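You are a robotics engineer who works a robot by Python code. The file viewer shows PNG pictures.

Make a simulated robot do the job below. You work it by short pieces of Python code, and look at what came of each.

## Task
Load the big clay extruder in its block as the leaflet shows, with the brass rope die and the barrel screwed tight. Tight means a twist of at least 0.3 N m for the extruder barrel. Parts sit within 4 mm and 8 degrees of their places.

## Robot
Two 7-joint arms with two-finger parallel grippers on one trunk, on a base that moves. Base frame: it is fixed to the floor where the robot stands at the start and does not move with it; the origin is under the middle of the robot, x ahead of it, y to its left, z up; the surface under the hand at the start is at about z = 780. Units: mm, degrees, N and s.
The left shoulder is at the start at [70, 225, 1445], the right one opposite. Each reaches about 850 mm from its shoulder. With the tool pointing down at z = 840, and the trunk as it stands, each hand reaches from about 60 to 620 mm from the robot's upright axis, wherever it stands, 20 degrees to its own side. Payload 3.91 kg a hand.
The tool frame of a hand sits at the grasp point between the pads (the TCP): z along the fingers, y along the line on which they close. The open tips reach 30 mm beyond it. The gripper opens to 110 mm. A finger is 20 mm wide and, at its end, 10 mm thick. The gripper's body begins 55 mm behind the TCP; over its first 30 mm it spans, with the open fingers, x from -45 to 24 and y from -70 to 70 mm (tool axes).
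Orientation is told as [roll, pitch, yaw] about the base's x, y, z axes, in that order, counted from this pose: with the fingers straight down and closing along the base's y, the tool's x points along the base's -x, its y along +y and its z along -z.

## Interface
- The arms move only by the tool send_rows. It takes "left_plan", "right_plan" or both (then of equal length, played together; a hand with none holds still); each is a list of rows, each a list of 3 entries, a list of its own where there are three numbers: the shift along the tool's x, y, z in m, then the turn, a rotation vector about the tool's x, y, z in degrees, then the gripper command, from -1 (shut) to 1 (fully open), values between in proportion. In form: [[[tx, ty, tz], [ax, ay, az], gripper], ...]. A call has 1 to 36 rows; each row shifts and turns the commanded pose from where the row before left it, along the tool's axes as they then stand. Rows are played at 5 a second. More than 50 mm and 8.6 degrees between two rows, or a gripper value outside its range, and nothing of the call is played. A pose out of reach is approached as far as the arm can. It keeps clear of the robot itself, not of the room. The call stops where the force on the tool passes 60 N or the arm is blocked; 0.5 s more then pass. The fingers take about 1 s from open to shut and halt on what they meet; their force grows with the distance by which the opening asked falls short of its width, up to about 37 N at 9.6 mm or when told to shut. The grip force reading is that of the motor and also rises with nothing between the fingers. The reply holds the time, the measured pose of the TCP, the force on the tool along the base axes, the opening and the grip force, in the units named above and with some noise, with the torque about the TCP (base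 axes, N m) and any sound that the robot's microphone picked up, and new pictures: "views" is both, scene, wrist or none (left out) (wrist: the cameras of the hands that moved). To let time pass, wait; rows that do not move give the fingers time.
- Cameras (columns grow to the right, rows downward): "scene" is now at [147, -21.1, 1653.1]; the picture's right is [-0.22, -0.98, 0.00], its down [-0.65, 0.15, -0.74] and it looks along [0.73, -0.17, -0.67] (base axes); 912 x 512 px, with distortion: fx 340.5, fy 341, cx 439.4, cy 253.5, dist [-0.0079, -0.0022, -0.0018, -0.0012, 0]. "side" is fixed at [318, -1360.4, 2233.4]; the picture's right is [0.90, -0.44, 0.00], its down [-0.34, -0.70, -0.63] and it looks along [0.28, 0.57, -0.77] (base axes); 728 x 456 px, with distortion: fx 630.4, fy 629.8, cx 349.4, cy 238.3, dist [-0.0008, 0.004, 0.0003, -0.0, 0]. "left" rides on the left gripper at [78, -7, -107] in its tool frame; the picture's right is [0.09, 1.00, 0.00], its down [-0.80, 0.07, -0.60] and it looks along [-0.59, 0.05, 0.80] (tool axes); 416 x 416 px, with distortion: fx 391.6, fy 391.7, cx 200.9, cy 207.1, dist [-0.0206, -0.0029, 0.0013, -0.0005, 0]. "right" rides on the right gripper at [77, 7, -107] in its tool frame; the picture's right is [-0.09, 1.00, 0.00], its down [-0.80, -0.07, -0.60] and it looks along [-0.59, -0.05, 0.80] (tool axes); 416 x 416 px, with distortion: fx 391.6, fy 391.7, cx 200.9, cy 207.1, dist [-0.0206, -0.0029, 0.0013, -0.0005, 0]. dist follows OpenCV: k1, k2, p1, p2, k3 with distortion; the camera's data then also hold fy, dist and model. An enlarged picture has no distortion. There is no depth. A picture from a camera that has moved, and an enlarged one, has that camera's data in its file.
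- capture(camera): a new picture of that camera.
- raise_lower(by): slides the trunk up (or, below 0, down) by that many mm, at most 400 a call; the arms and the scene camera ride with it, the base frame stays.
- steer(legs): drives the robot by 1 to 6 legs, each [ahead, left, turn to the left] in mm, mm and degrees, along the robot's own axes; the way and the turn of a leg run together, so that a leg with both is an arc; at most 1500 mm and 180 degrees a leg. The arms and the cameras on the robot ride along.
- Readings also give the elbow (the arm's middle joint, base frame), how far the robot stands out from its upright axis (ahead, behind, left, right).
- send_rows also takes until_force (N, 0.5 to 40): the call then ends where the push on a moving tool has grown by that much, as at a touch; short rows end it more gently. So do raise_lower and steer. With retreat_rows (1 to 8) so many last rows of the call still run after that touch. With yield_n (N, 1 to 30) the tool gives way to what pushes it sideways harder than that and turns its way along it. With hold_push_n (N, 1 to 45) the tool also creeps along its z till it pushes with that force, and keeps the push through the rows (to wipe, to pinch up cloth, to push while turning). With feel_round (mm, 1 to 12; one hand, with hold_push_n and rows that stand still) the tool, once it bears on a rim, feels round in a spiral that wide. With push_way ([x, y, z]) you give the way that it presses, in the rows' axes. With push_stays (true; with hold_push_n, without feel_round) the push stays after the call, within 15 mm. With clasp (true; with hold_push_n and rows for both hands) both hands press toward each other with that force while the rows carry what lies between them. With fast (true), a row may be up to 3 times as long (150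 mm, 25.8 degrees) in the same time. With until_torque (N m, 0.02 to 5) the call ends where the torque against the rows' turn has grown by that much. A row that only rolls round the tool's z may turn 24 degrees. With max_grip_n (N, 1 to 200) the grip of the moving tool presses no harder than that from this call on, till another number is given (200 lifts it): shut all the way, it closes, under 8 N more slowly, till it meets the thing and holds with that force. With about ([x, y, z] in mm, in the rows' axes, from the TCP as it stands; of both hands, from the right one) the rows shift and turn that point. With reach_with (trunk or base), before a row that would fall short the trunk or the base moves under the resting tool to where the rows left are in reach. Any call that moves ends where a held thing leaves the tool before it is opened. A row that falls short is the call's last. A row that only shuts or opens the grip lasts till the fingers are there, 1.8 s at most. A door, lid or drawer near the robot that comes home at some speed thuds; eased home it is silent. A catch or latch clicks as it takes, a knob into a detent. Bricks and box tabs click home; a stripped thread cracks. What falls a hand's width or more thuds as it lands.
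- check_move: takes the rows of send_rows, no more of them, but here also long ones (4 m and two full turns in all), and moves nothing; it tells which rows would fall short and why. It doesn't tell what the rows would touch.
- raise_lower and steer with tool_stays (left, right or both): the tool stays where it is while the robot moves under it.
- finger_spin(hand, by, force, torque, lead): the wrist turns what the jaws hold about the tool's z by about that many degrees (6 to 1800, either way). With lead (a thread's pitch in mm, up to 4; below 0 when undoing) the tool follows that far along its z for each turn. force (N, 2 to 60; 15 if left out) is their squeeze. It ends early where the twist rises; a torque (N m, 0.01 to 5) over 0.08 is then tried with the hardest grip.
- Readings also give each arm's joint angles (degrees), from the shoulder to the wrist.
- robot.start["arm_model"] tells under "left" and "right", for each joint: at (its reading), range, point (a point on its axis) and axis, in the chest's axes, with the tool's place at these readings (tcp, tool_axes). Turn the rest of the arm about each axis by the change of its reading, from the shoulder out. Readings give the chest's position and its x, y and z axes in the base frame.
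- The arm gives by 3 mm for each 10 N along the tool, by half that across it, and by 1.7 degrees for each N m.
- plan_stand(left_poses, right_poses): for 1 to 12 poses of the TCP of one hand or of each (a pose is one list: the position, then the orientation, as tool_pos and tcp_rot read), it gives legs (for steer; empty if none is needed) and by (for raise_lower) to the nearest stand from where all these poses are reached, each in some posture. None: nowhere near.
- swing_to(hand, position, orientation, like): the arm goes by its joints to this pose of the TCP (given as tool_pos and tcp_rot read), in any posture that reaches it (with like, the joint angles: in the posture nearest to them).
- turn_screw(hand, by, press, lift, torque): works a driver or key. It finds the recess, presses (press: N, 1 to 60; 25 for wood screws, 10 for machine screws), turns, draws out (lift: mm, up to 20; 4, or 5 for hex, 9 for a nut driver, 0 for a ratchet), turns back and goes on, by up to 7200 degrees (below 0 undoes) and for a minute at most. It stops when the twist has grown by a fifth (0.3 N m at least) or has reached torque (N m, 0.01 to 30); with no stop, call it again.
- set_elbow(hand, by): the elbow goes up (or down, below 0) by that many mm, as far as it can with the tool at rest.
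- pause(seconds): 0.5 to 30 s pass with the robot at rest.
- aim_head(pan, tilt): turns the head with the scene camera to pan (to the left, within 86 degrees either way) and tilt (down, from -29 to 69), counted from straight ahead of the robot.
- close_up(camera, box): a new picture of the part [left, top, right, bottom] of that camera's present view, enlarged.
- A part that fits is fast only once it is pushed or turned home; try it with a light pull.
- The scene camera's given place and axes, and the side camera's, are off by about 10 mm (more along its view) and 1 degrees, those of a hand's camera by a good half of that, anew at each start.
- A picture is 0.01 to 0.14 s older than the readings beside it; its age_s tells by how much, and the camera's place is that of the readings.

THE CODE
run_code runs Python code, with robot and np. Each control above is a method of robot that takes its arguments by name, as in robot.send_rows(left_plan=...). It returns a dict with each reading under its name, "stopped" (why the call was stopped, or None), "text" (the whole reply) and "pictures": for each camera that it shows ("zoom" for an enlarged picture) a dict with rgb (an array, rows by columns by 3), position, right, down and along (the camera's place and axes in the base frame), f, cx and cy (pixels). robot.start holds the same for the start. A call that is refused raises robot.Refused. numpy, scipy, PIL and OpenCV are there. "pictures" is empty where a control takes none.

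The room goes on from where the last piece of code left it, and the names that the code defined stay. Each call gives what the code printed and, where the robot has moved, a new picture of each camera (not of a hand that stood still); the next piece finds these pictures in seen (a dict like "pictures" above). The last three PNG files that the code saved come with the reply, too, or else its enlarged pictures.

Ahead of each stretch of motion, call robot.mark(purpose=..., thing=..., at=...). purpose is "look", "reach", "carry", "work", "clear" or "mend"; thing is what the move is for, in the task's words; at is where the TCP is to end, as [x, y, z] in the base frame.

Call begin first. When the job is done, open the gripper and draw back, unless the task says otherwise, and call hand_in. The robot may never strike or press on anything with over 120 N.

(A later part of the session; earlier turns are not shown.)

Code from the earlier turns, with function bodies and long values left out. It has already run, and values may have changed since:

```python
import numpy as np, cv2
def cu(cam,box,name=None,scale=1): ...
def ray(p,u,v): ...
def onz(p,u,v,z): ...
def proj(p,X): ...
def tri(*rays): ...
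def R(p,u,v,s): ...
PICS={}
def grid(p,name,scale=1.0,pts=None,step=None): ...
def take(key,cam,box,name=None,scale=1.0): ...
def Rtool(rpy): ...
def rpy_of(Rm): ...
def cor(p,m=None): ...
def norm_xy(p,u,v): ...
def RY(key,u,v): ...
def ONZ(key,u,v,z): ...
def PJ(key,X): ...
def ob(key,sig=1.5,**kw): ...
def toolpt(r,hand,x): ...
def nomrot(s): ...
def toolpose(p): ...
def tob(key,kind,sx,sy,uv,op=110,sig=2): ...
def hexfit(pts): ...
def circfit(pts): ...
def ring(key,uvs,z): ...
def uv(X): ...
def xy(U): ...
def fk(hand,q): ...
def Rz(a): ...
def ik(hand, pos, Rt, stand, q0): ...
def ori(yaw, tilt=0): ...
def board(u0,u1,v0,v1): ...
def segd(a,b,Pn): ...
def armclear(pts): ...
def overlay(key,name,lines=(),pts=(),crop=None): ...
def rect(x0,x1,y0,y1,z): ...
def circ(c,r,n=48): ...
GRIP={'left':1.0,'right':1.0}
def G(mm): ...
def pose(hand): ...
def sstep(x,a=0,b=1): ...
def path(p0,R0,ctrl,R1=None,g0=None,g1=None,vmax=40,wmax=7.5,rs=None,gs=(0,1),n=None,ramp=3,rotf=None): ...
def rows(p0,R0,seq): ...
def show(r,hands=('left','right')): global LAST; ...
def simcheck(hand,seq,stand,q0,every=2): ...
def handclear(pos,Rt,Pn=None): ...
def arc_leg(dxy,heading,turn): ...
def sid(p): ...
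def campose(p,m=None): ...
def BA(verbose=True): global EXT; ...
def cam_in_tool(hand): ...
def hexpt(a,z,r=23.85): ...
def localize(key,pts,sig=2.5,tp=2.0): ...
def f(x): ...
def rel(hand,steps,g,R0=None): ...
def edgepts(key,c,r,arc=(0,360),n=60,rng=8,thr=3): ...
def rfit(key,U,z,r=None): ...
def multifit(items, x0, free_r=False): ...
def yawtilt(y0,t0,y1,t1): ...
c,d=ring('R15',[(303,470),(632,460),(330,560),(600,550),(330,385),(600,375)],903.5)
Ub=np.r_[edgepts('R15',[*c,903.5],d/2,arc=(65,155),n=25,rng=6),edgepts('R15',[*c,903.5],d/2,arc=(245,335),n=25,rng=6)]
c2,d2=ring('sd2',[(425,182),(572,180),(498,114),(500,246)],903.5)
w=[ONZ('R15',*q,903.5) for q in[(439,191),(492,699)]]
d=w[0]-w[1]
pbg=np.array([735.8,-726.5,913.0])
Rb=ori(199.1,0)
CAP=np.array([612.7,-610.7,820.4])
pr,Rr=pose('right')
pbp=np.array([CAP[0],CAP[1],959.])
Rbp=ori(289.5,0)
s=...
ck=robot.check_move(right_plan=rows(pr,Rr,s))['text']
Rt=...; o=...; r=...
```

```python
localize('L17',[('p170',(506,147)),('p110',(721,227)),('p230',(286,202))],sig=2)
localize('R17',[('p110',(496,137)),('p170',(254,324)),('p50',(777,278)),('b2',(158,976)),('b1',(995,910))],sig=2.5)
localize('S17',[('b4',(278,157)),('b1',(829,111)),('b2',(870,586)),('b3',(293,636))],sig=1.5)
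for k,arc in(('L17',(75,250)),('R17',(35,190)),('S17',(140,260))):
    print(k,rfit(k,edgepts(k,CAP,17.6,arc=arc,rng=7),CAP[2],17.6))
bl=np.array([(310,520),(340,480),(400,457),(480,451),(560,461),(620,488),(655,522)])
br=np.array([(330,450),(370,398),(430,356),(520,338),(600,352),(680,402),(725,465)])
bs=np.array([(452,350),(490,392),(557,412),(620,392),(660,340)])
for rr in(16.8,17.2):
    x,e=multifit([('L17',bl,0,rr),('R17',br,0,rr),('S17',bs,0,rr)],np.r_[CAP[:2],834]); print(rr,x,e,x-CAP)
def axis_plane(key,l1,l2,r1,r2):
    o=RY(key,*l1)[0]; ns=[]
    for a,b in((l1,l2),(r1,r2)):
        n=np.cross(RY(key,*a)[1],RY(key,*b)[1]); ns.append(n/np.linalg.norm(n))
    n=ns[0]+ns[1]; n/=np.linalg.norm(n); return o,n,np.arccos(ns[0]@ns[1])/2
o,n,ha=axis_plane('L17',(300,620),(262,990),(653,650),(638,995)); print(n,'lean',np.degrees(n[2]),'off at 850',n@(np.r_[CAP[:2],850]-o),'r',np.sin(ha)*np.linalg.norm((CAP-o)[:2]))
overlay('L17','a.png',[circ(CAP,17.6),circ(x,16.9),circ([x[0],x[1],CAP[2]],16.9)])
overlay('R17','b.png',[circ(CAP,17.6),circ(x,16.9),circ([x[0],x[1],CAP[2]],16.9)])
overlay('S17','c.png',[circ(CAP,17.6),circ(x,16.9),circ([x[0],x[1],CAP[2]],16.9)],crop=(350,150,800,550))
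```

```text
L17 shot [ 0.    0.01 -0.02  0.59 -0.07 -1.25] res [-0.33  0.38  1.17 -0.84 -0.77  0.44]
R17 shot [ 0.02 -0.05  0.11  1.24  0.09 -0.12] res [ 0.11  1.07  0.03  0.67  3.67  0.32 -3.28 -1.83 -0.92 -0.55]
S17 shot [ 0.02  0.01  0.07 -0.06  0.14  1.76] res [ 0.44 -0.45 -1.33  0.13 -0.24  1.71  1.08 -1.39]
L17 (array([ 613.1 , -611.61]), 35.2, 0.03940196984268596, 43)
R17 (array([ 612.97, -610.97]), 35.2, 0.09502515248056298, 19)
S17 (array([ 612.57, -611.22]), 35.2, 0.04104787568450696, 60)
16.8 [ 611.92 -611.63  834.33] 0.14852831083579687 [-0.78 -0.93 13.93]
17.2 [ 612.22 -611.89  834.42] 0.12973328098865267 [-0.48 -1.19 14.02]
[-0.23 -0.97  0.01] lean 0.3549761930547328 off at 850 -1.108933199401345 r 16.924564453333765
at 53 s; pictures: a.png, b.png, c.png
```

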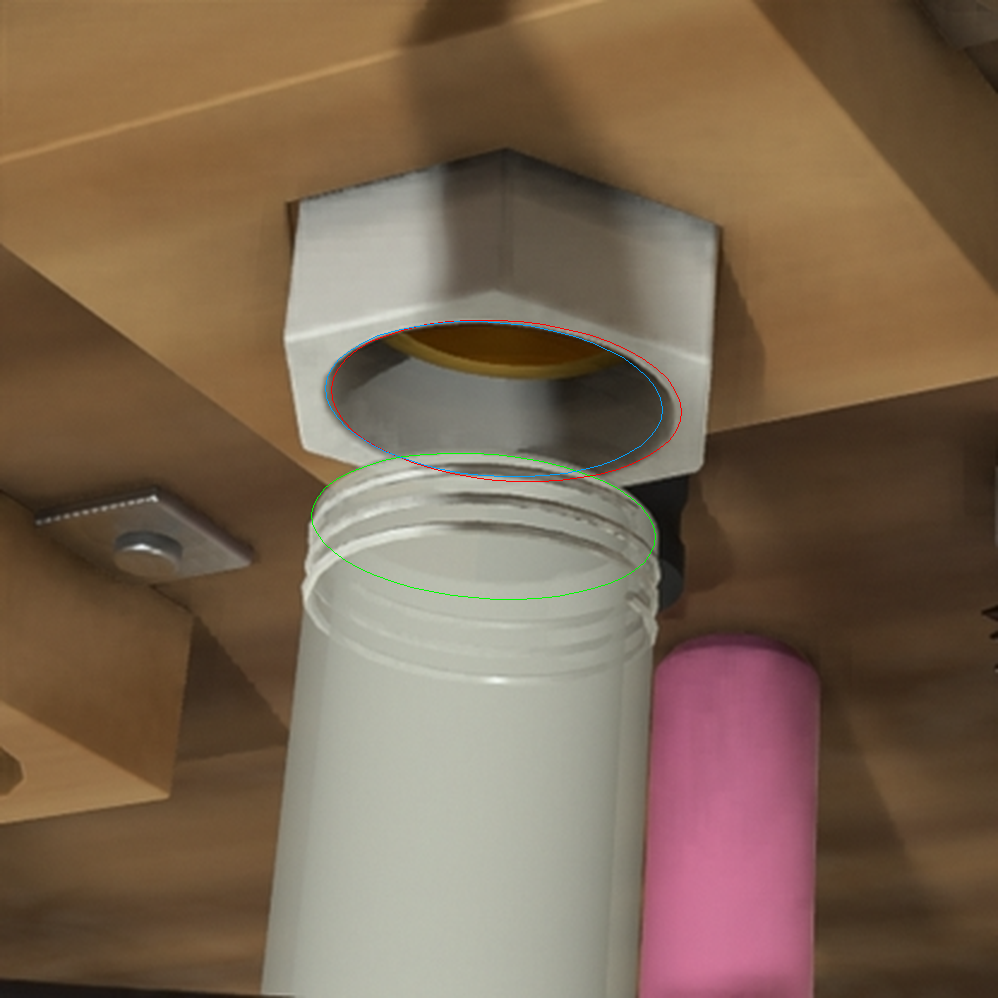

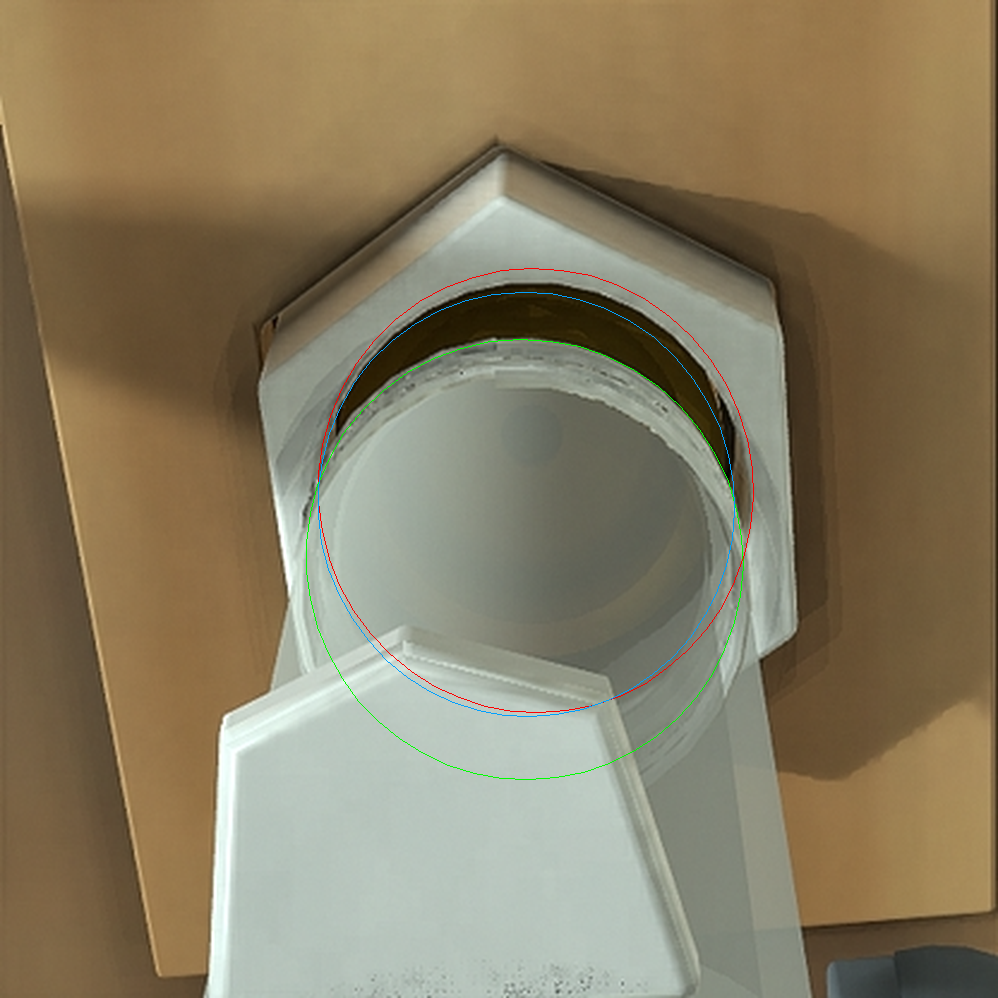

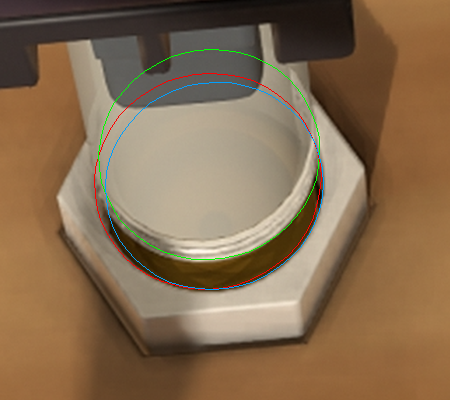

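```python
CAP=np.array([612.8,-611.5,820.4])
r=robot.send_rows(right_plan=rel('right',[[.3,.15,-4],[.3,.15,-5],[.1,0,-2.5]],-1)); show(r,['right'])
take('R18','right',[125,0,255,130],'a.png',2.4)
take('L18','left',[115,165,245,295],'b.png',2.4)
take('S18','scene',[395,285,455,335],'c.png',1.4)
```

```text
t 53.9 stopped: None
right [613.6, -611.4, 946.2] [-0.1, 0.0, -70.4] F [-0.9, -0.6, -0.3] T [-0.02, 0.01, 0.03] open 33.1 grip 26.0 q [81.8, 29.5, -111.4, 108.9, -68.1, -14.8, -82.4]
left_elbow: [19.3, -573.8, 1112.8] | right_elbow: [757.6, -836.9, 1318.5] | right joints allow a turn about the tool's z of: [260.0, -100.0] | robot x, y, heading: [267.0, -771.3, 39.4] | chest position: [271.5, -771.5, 1364.2]
at 54 s; pictures: scene, right, side, a.png, b.png, c.png
```

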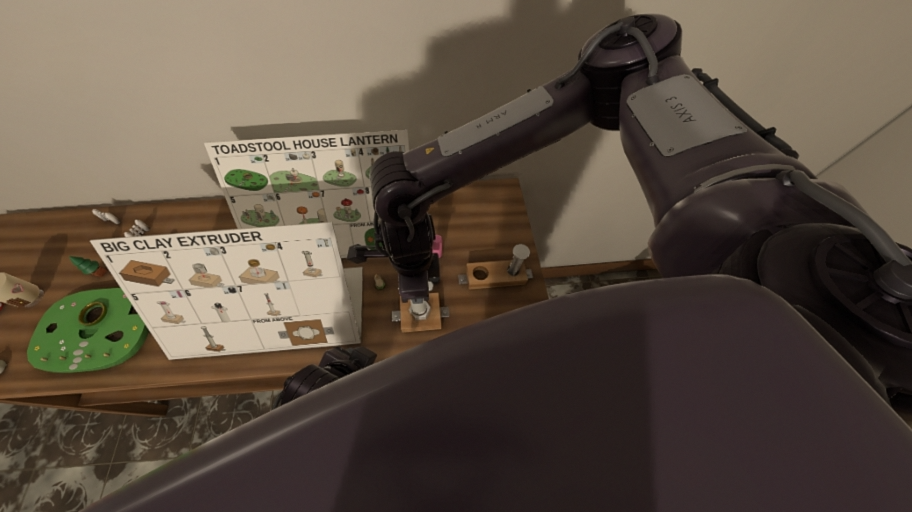

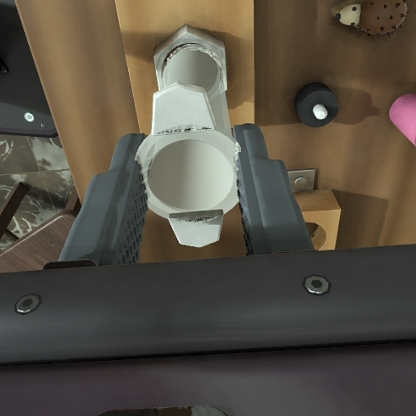

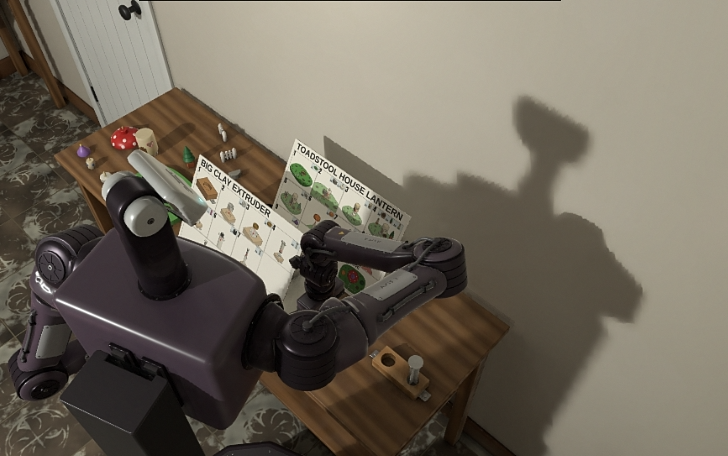

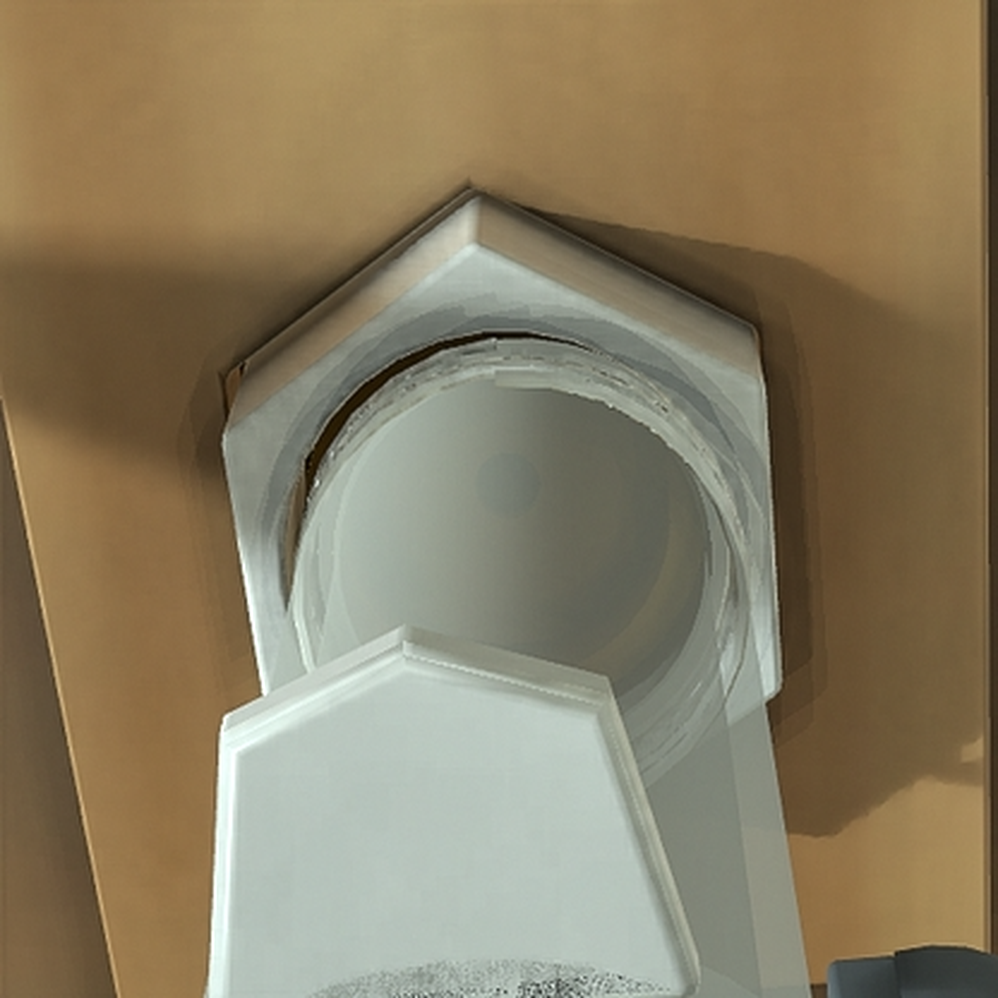

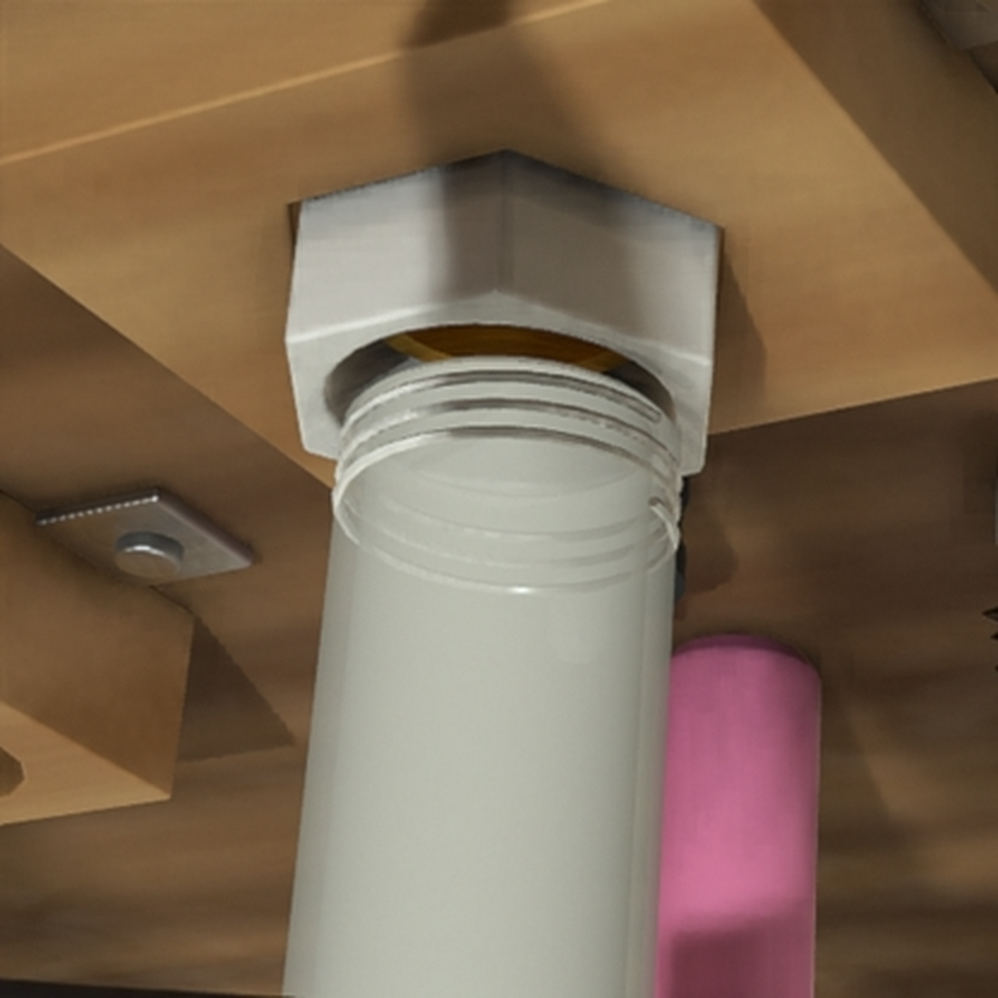

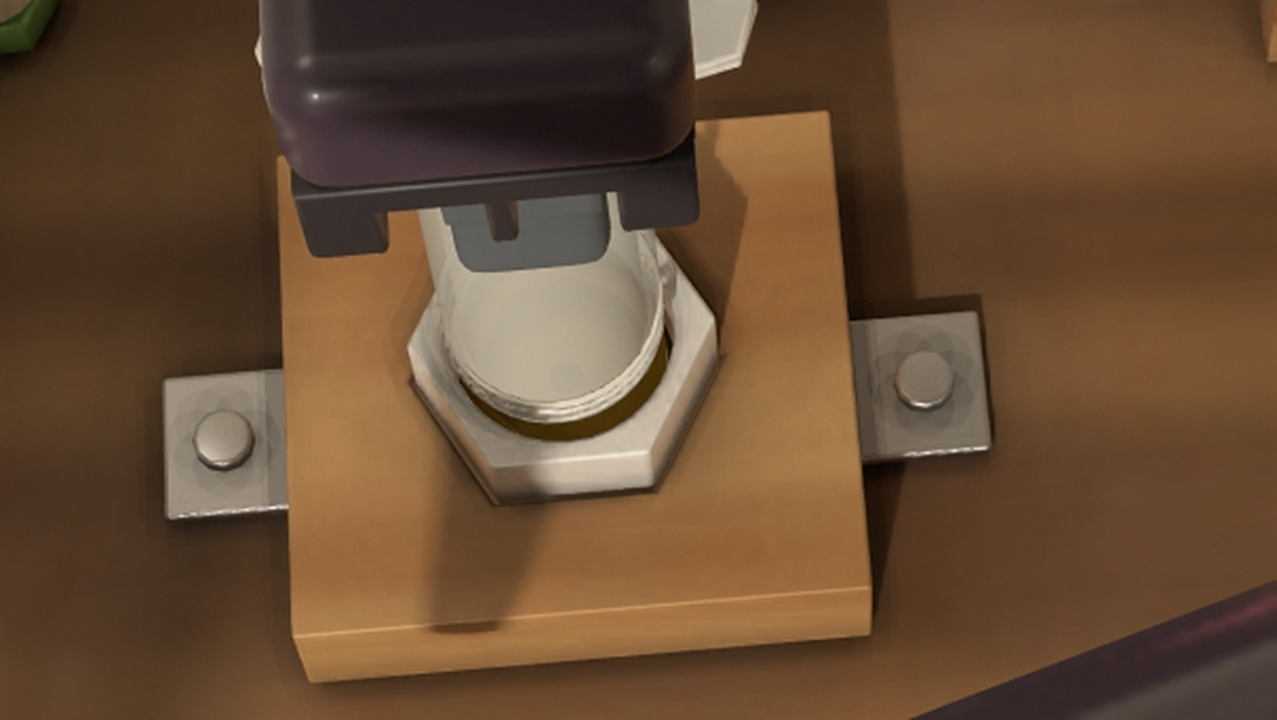

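```python
localize('L18',[('p170',(507,149)),('p110',(723,228)),('p230',(287,204))],sig=2)
localize('R18',[('p110',(469,179)),('p170',(219,375)),('p50',(759,325)),('b1',(992,995))],sig=2.5)
localize('S18',[('b4',(278,157)),('b1',(829,111)),('b2',(870,586)),('b3',(293,636))],sig=1.5)
print('L',rfit('L18',edgepts('L18',CAP,17.6,arc=(100,250),rng=7),CAP[2],17.6))
print('S',rfit('S18',edgepts('S18',CAP,17.6,arc=(160,260),rng=4),CAP[2],17.6))
print('R',rfit('R18',np.array([(287,600),(290,520),(306,458),(350,392),(420,346),(500,331),(570,339),(610,352)]),CAP[2],17.6))
bl=np.array([(341,423),(370,386),(430,361),(510,355),(590,368),(645,394),(678,430)])
bs=np.array([(452,362),(490,402),(557,422),(620,400),(659,348)])
for rr in(16.9,):
    x,e=multifit([('L18',bl,0,rr),('R18',br,0,rr),('S18',bs,0,rr)],np.r_[CAP[:2],823]); print(rr,x,e,x-CAP)
o,n,ha=axis_plane('L18',(331,520),(284,990),(675,570),(656,990)); print(n,'lean',np.degrees(n[2]),'off at 830',n@(np.r_[CAP[:2],830]-o))
```

```text
L18 shot [ 0.    0.01 -0.    0.55 -0.07 -1.  ] res [-0.    0.04  0.74 -0.16 -0.68  0.12]
R18 shot [ 0.11  0.06 -0.16  2.12 -1.87  4.31] res [ -2.03   2.8   -6.46   1.49   8.68   4.17   0.08 -10.01]
S18 shot [ 0.01  0.01  0.07 -0.03  0.15  1.75] res [ 0.44 -0.46 -1.33  0.14 -0.24  1.72  1.07 -1.39]
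L (array([ 612.97, -611.6 ]), 35.2, 0.01997812212938399, 60)
S (array([ 612.54, -611.26]), 35.2, 0.0723698358188436, 60)
R (array([ 613.15, -611.18]), 35.2, 0.09391408313814331, 8)
16.9 [ 613.84 -610.19  823.02] 0.07081808985565274 [1.04 1.31 2.62]
[-0.22 -0.97  0.  ] lean 0.2081185949581038 off at 830 1.3085460462742506
at 54 s; pictures: none, as the robot has not moved
```

```python
r=robot.send_rows(right_plan=rel('right',[[-.8,-1.0,-.6],[0,0,-.8]]+[[0,0,-1.3]]*9,-1),until_force=3); show(r,['right'])
take('R19','right',[125,0,255,130],'a.png',2.4)
take('L19','left',[115,165,245,295],'b.png',2.4)
take('S19','scene',[395,285,455,335],'c.png',1.4)
```

```text
t 56.1 stopped: stopped in row 9 (right hand): the force on the tool changed by as much as was asked; the commanded pose now lies on the row's line, as far along as the tool got
right [611.6, -611.7, 939.2] [-0.1, -0.1, -70.4] F [-0.5, -1.1, -0.8] T [0.0, 0.01, 0.01] open 33.1 grip 26.4 q [81.0, 29.2, -111.9, 108.2, -67.2, -15.6, -83.0]
left_elbow: [19.3, -573.8, 1112.8] | right_elbow: [753.6, -834.4, 1311.0] | right joints allow a turn about the tool's z of: [260.0, -100.0] | robot x, y, heading: [267.0, -771.3, 39.4] | chest position: [271.6, -771.4, 1364.2] | stopped in row 9 (right hand): the force on the tool changed by as much as was asked; the commanded pose now lies on the row's line, as far along as the tool got
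at 56 s; pictures: scene, right, side, a.png, b.png, c.png
```

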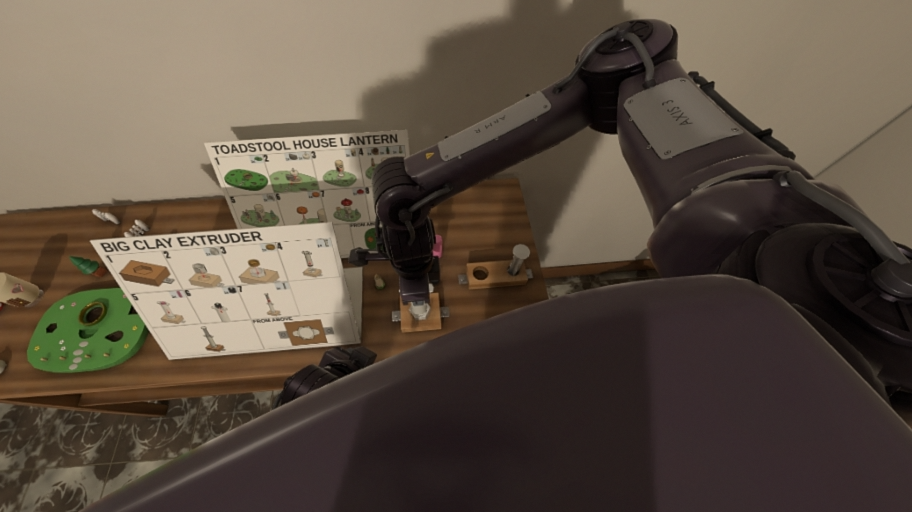

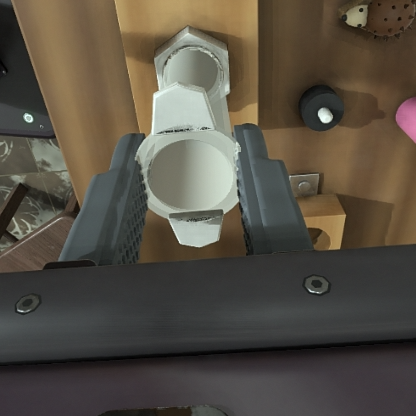

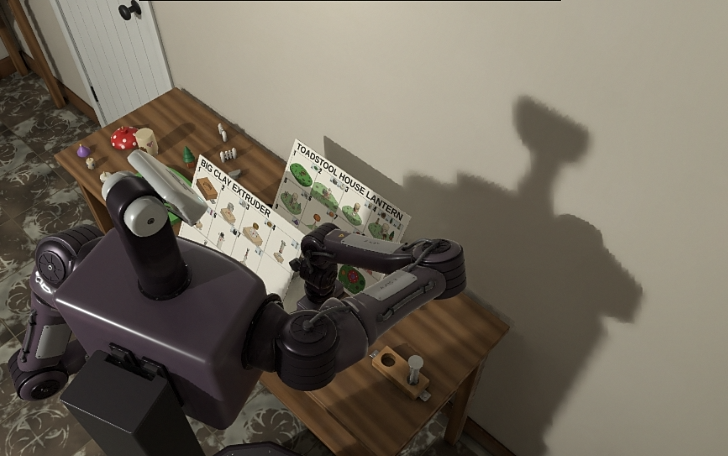

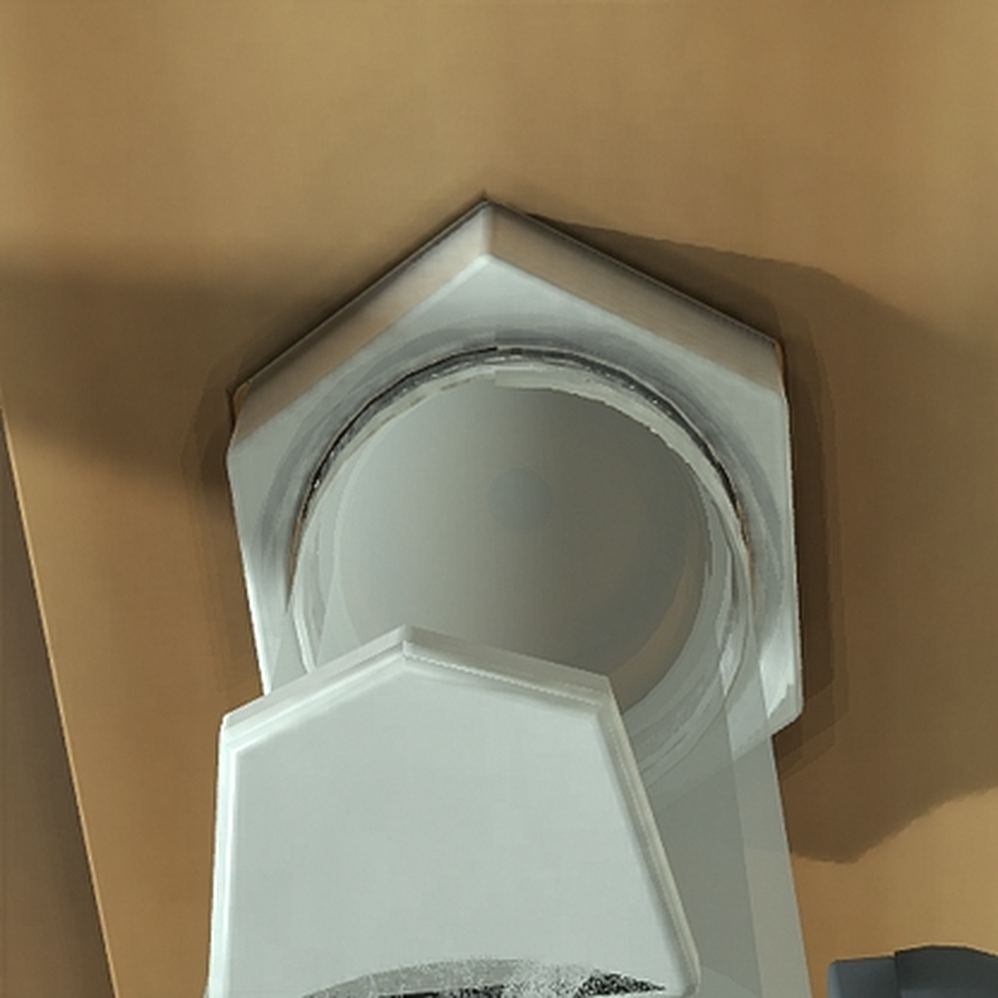

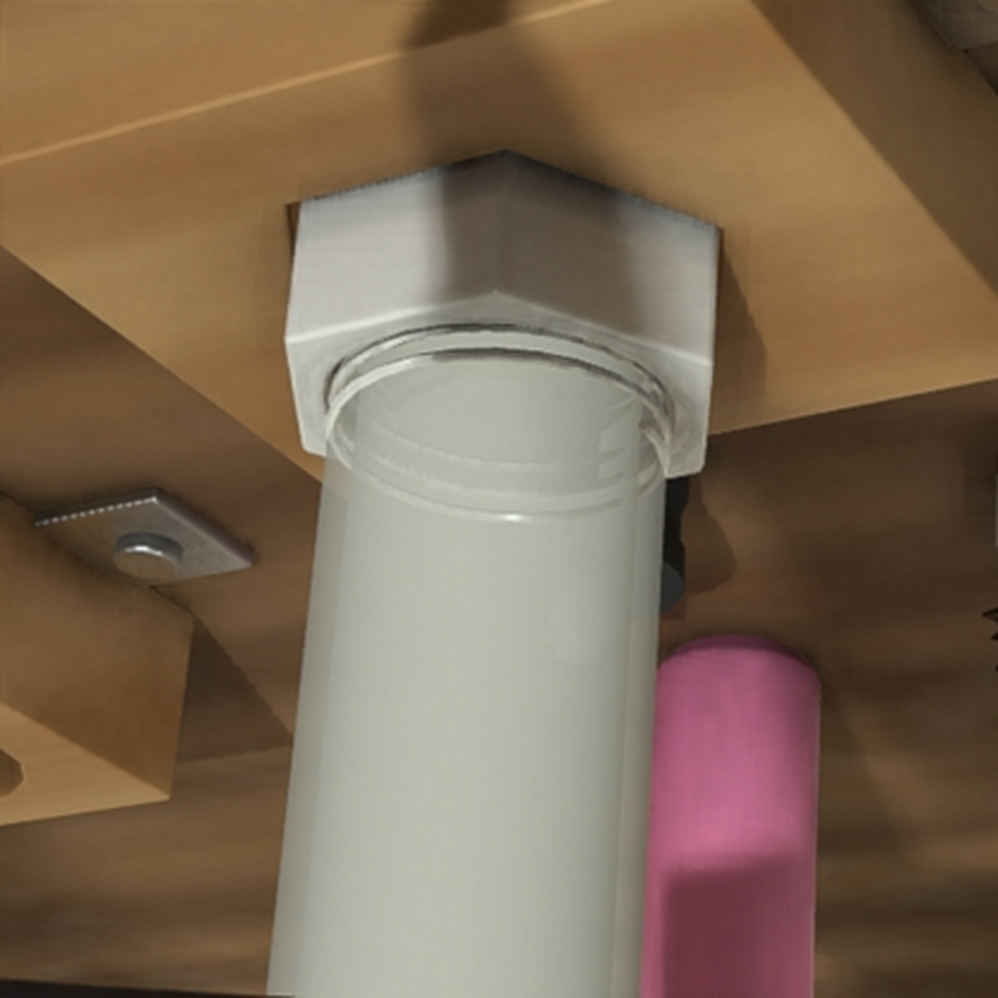

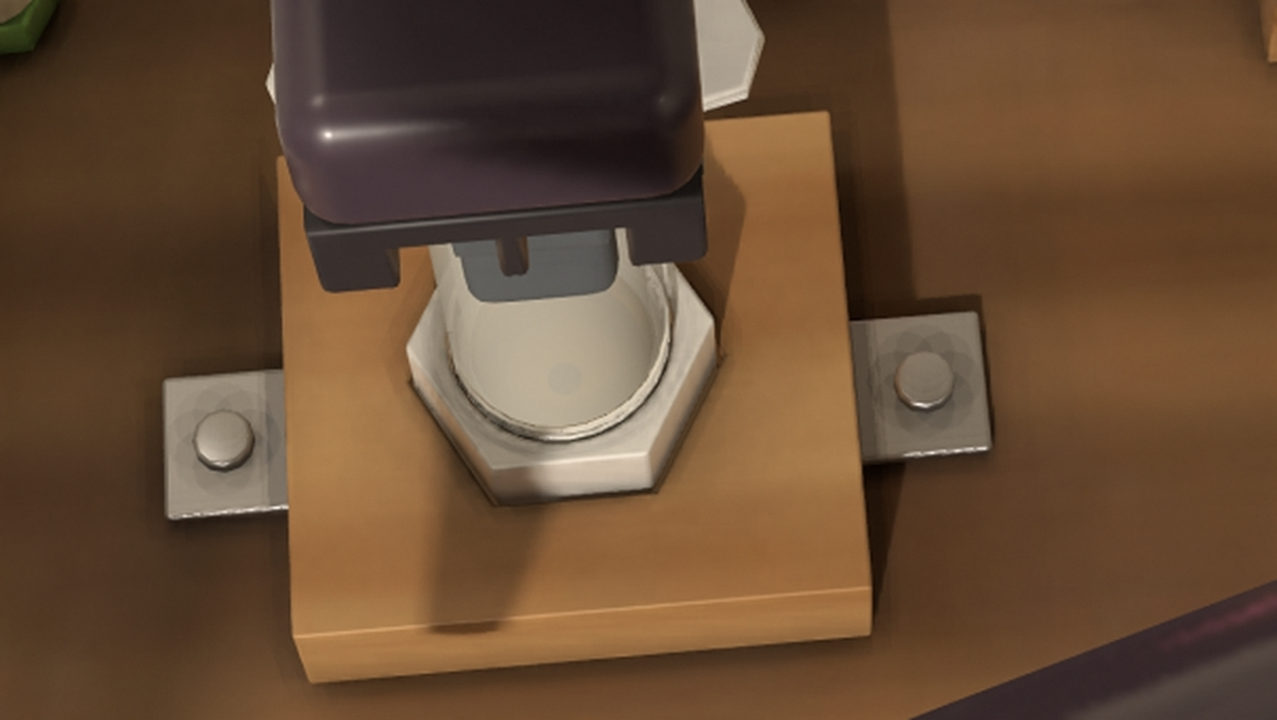

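```python
def turnrows(total,g,step=20):
    n=int(np.ceil(abs(total)/step))+1; v=np.ones(n); v[0]=v[-1]=.5; v=v/v.sum()*total
    return [[[0,0,0],[0,0,float(a)],g] for a in v]
robot.mark(purpose="work",thing="extruder barrel",at=[613,-611,935])
r=robot.send_rows(right_plan=turnrows(180,-1,18),hold_push_n=5,until_torque=0.2); show(r,['right'])
take('L20','left',[115,165,245,295],'b.png',2.4)
take('R20','right',[60,0,340,280],'a.png',2.4)
```

```text
t 58.7 stopped: None
right [611.5, -611.9, 937.4] [0.3, -0.2, 109.8] F [-2.1, 1.6, 2.2] T [0.2, 0.19, 0.05] open 33.1 grip 26.0 q [61.1, 32.9, -88.2, 105.4, -82.0, -26.9, 89.6]
left_elbow: [20.7, -570.9, 1108.6] | right_elbow: [736.3, -867.1, 1236.3] | right joints allow a turn about the tool's z of: [80.0, -280.0] | robot x, y, heading: [267.0, -771.3, 39.4] | chest position: [270.5, -769.8, 1364.7]
at 59 s; pictures: scene, right, side, b.png, a.png
```

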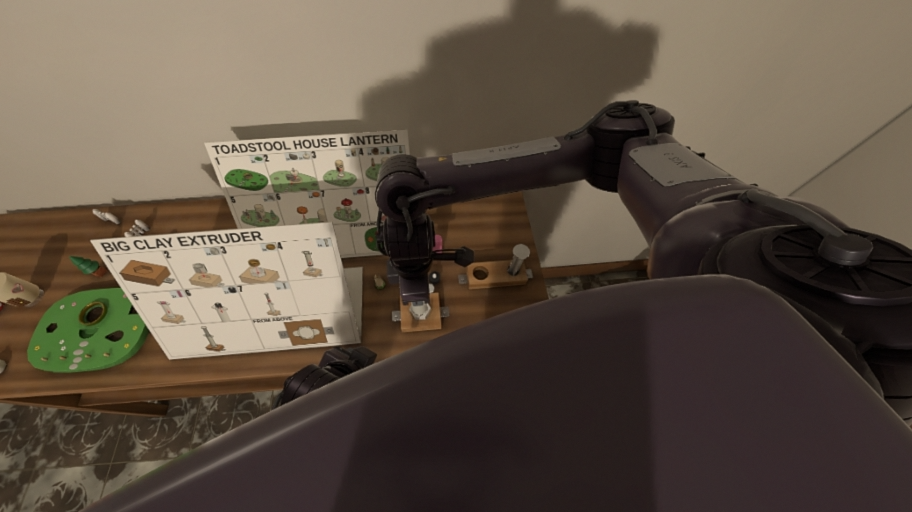

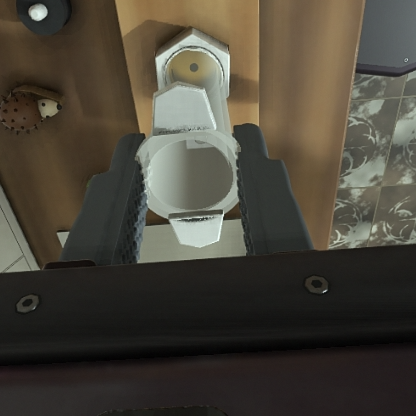

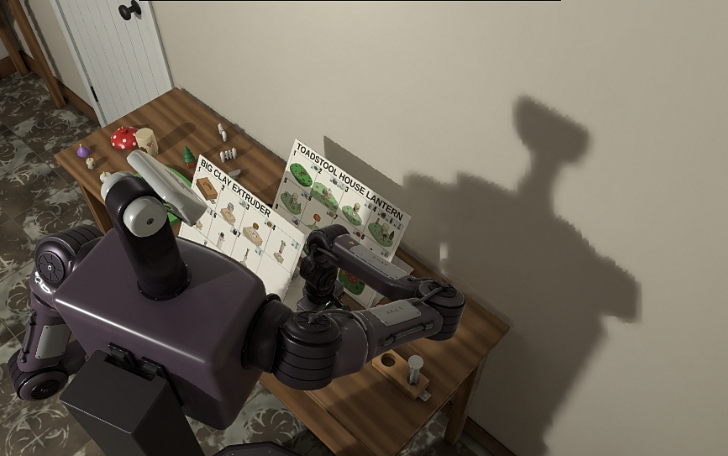

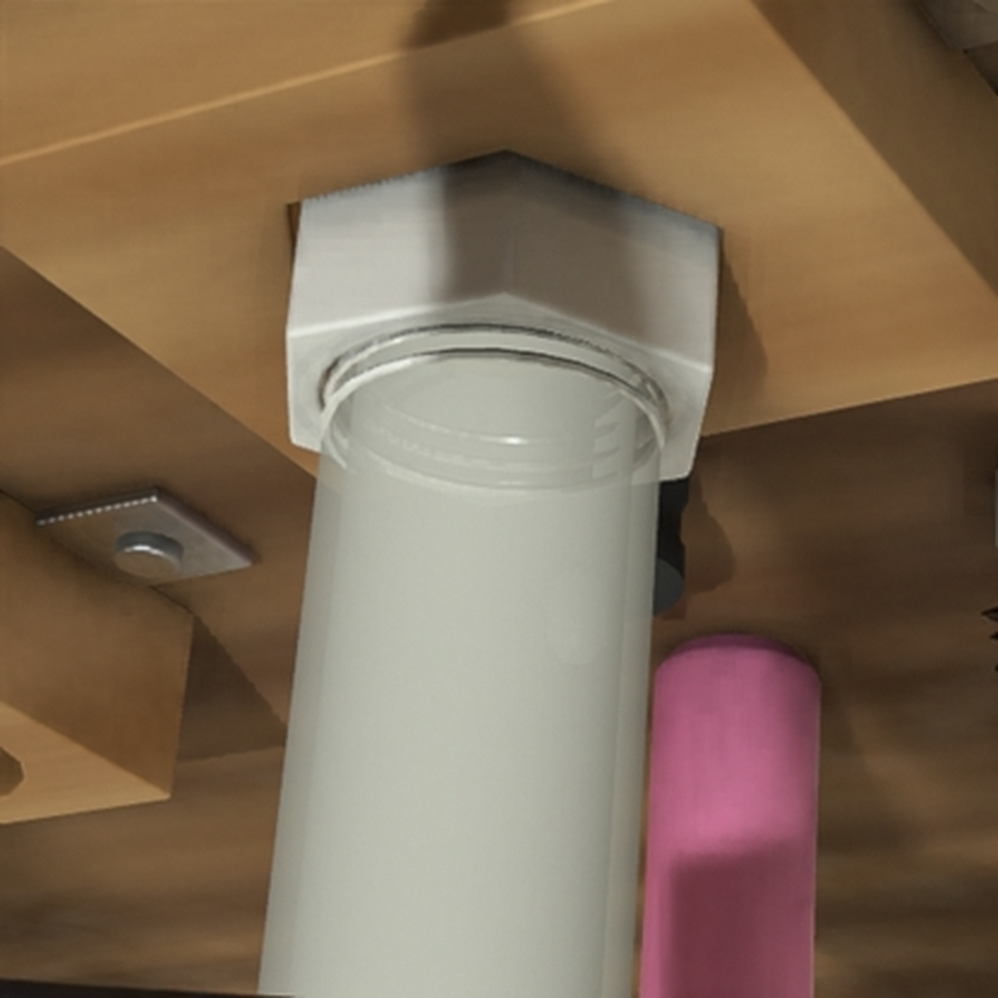

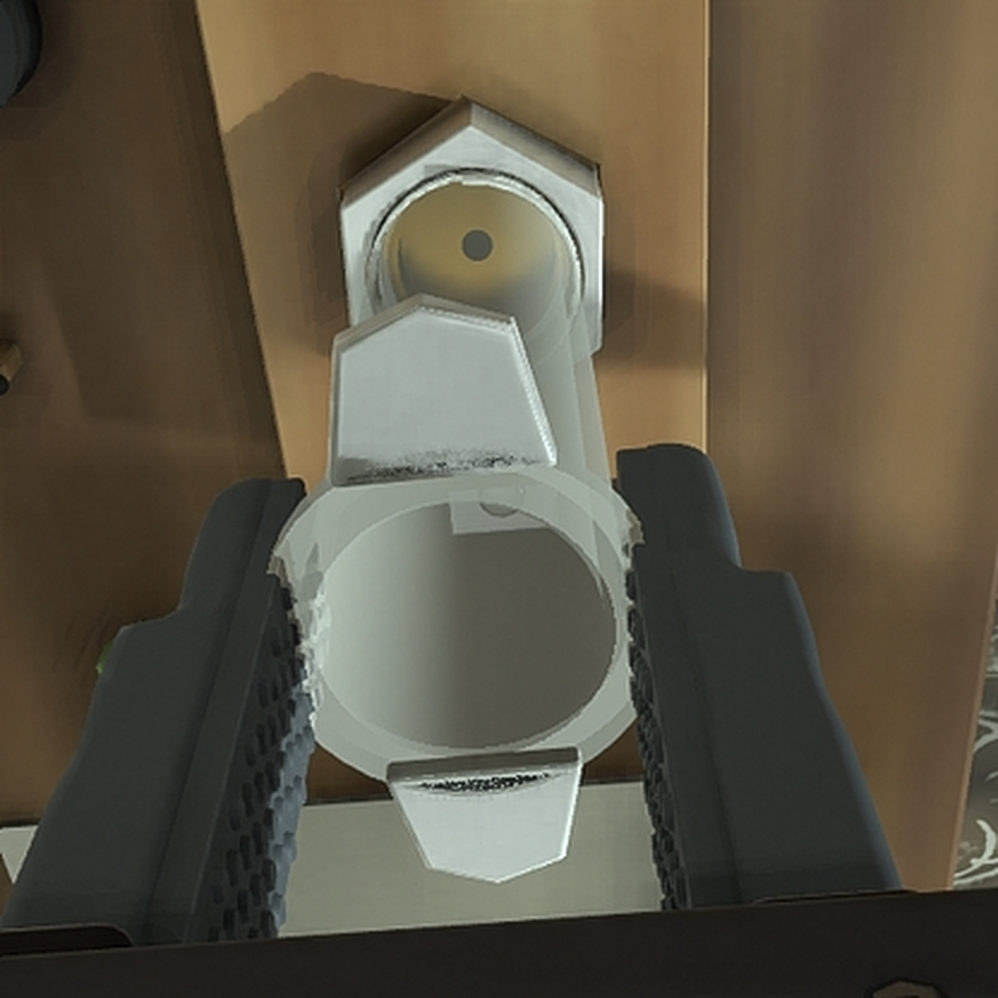

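```python
def regrip(back=180):
    rw=[[[0,0,0],[0,0,0],G(84)]]+turnrows(-back,G(84),23)
    r=robot.send_rows(right_plan=rw); show(r,['right']); return r
r=regrip()
take('R21','right',[60,0,340,280],'a.png',2.4)
take('L21','left',[115,165,245,295],'b.png',2.4)
```

```text
t 62.6 stopped: None
right [611.2, -612.4, 936.5] [0.1, -0.1, -70.1] F [0.8, 0.4, -0.2] T [0.01, 0.01, 0.0] open 83.6 grip 0.0 q [87.6, 26.2, -120.7, 109.2, -60.4, -12.3, -80.0]
left_elbow: [20.7, -570.9, 1108.6] | right_elbow: [753.7, -820.6, 1343.2] | right joints allow a turn about the tool's z of: [260.0, -100.0] | robot x, y, heading: [267.0, -771.3, 39.4] | chest position: [272.5, -771.2, 1362.8]
at 63 s; pictures: scene, right, side, a.png, b.png
```

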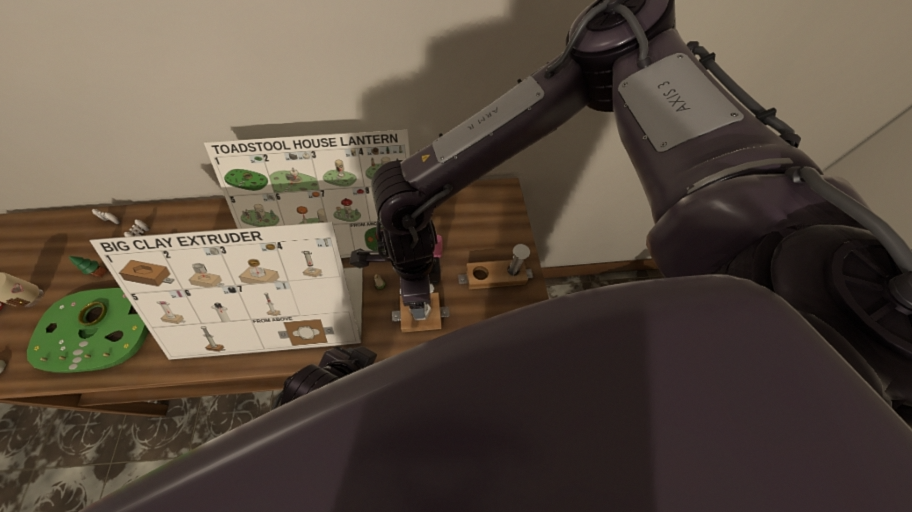

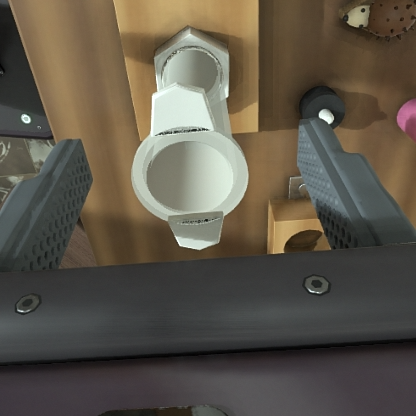

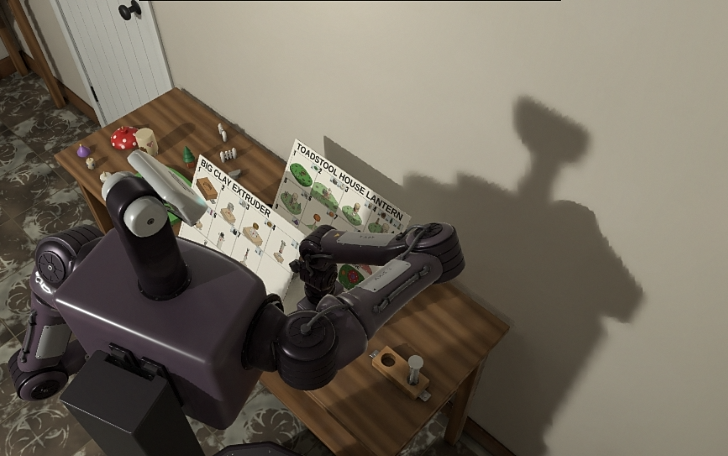

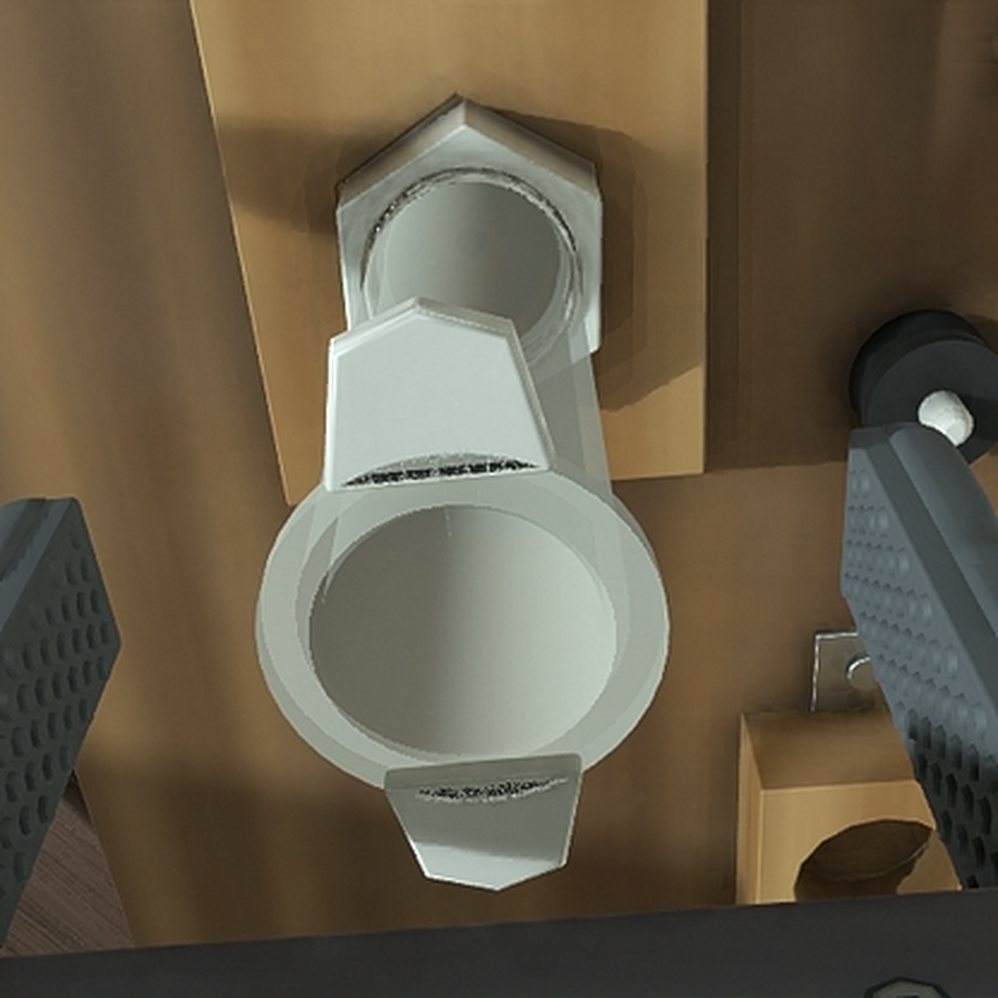

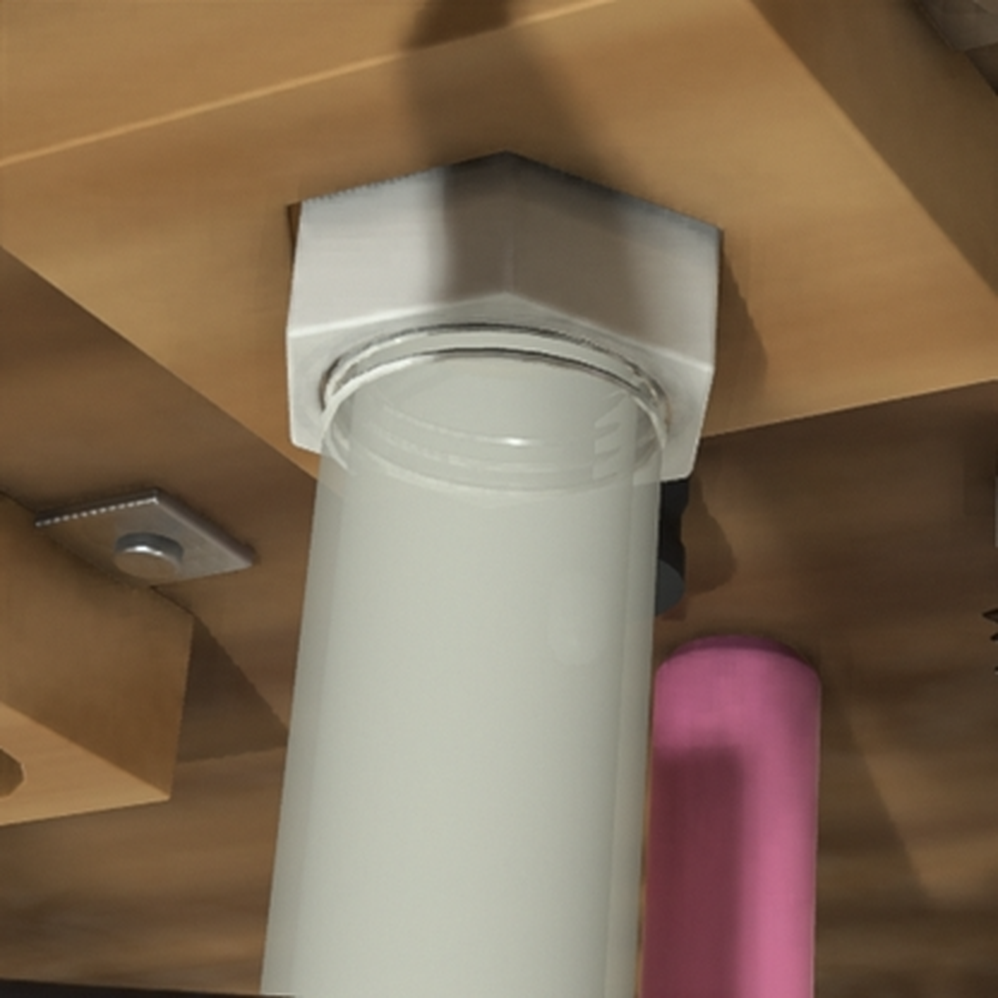

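```python
r=robot.send_rows(right_plan=[[[0,0,0],[0,0,0],-1]],max_grip_n=30); show(r,['right'])
r=robot.send_rows(right_plan=turnrows(230,-1,16),hold_push_n=4,until_torque=0.18); show(r,['right'])
take('L22','left',[115,165,245,295],'b.png',2.4)
take('R22','right',[60,0,340,280],'a.png',2.4)
```

```text
t 64.6 stopped: None
right [611.4, -612.1, 936.7] [-0.1, 0.0, -70.0] F [0.4, 0.4, 1.8] T [0.05, -0.06, -0.04] open 32.7 grip 27.6 q [87.6, 26.2, -120.5, 108.9, -60.5, -11.8, -80.4]
left_mean force: [0.07, -0.08, -0.13] | left_elbow: [20.7, -570.9, 1108.6] | right_mean force: [0.03, 0.09, 0.44] | right_elbow: [753.7, -820.6, 1343.2] | right joints allow a turn about the tool's z of: [260.0, -100.0] | robot x, y, heading: [267.0, -771.3, 39.4] | chest position: [272.4, -771.3, 1362.8]
t 68.3 stopped: None
right [611.0, -612.1, 933.2] [0.3, 0.1, 59.5] F [-1.5, 1.7, 3.6] T [0.24, 0.13, 0.03] open 32.7 grip 28.4 q [60.4, 32.8, -87.8, 104.9, -82.1, -27.5, 139.4]
left_elbow: [20.7, -570.9, 1108.6] | right_elbow: [736.6, -869.4, 1234.9] | right joints allow a turn about the tool's z of: [30.0, -330.0] | robot x, y, heading: [267.0, -771.3, 39.4] | chest position: [271.4, -770.3, 1362.8]
at 68 s; pictures: scene, right, side, b.png, a.png
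```

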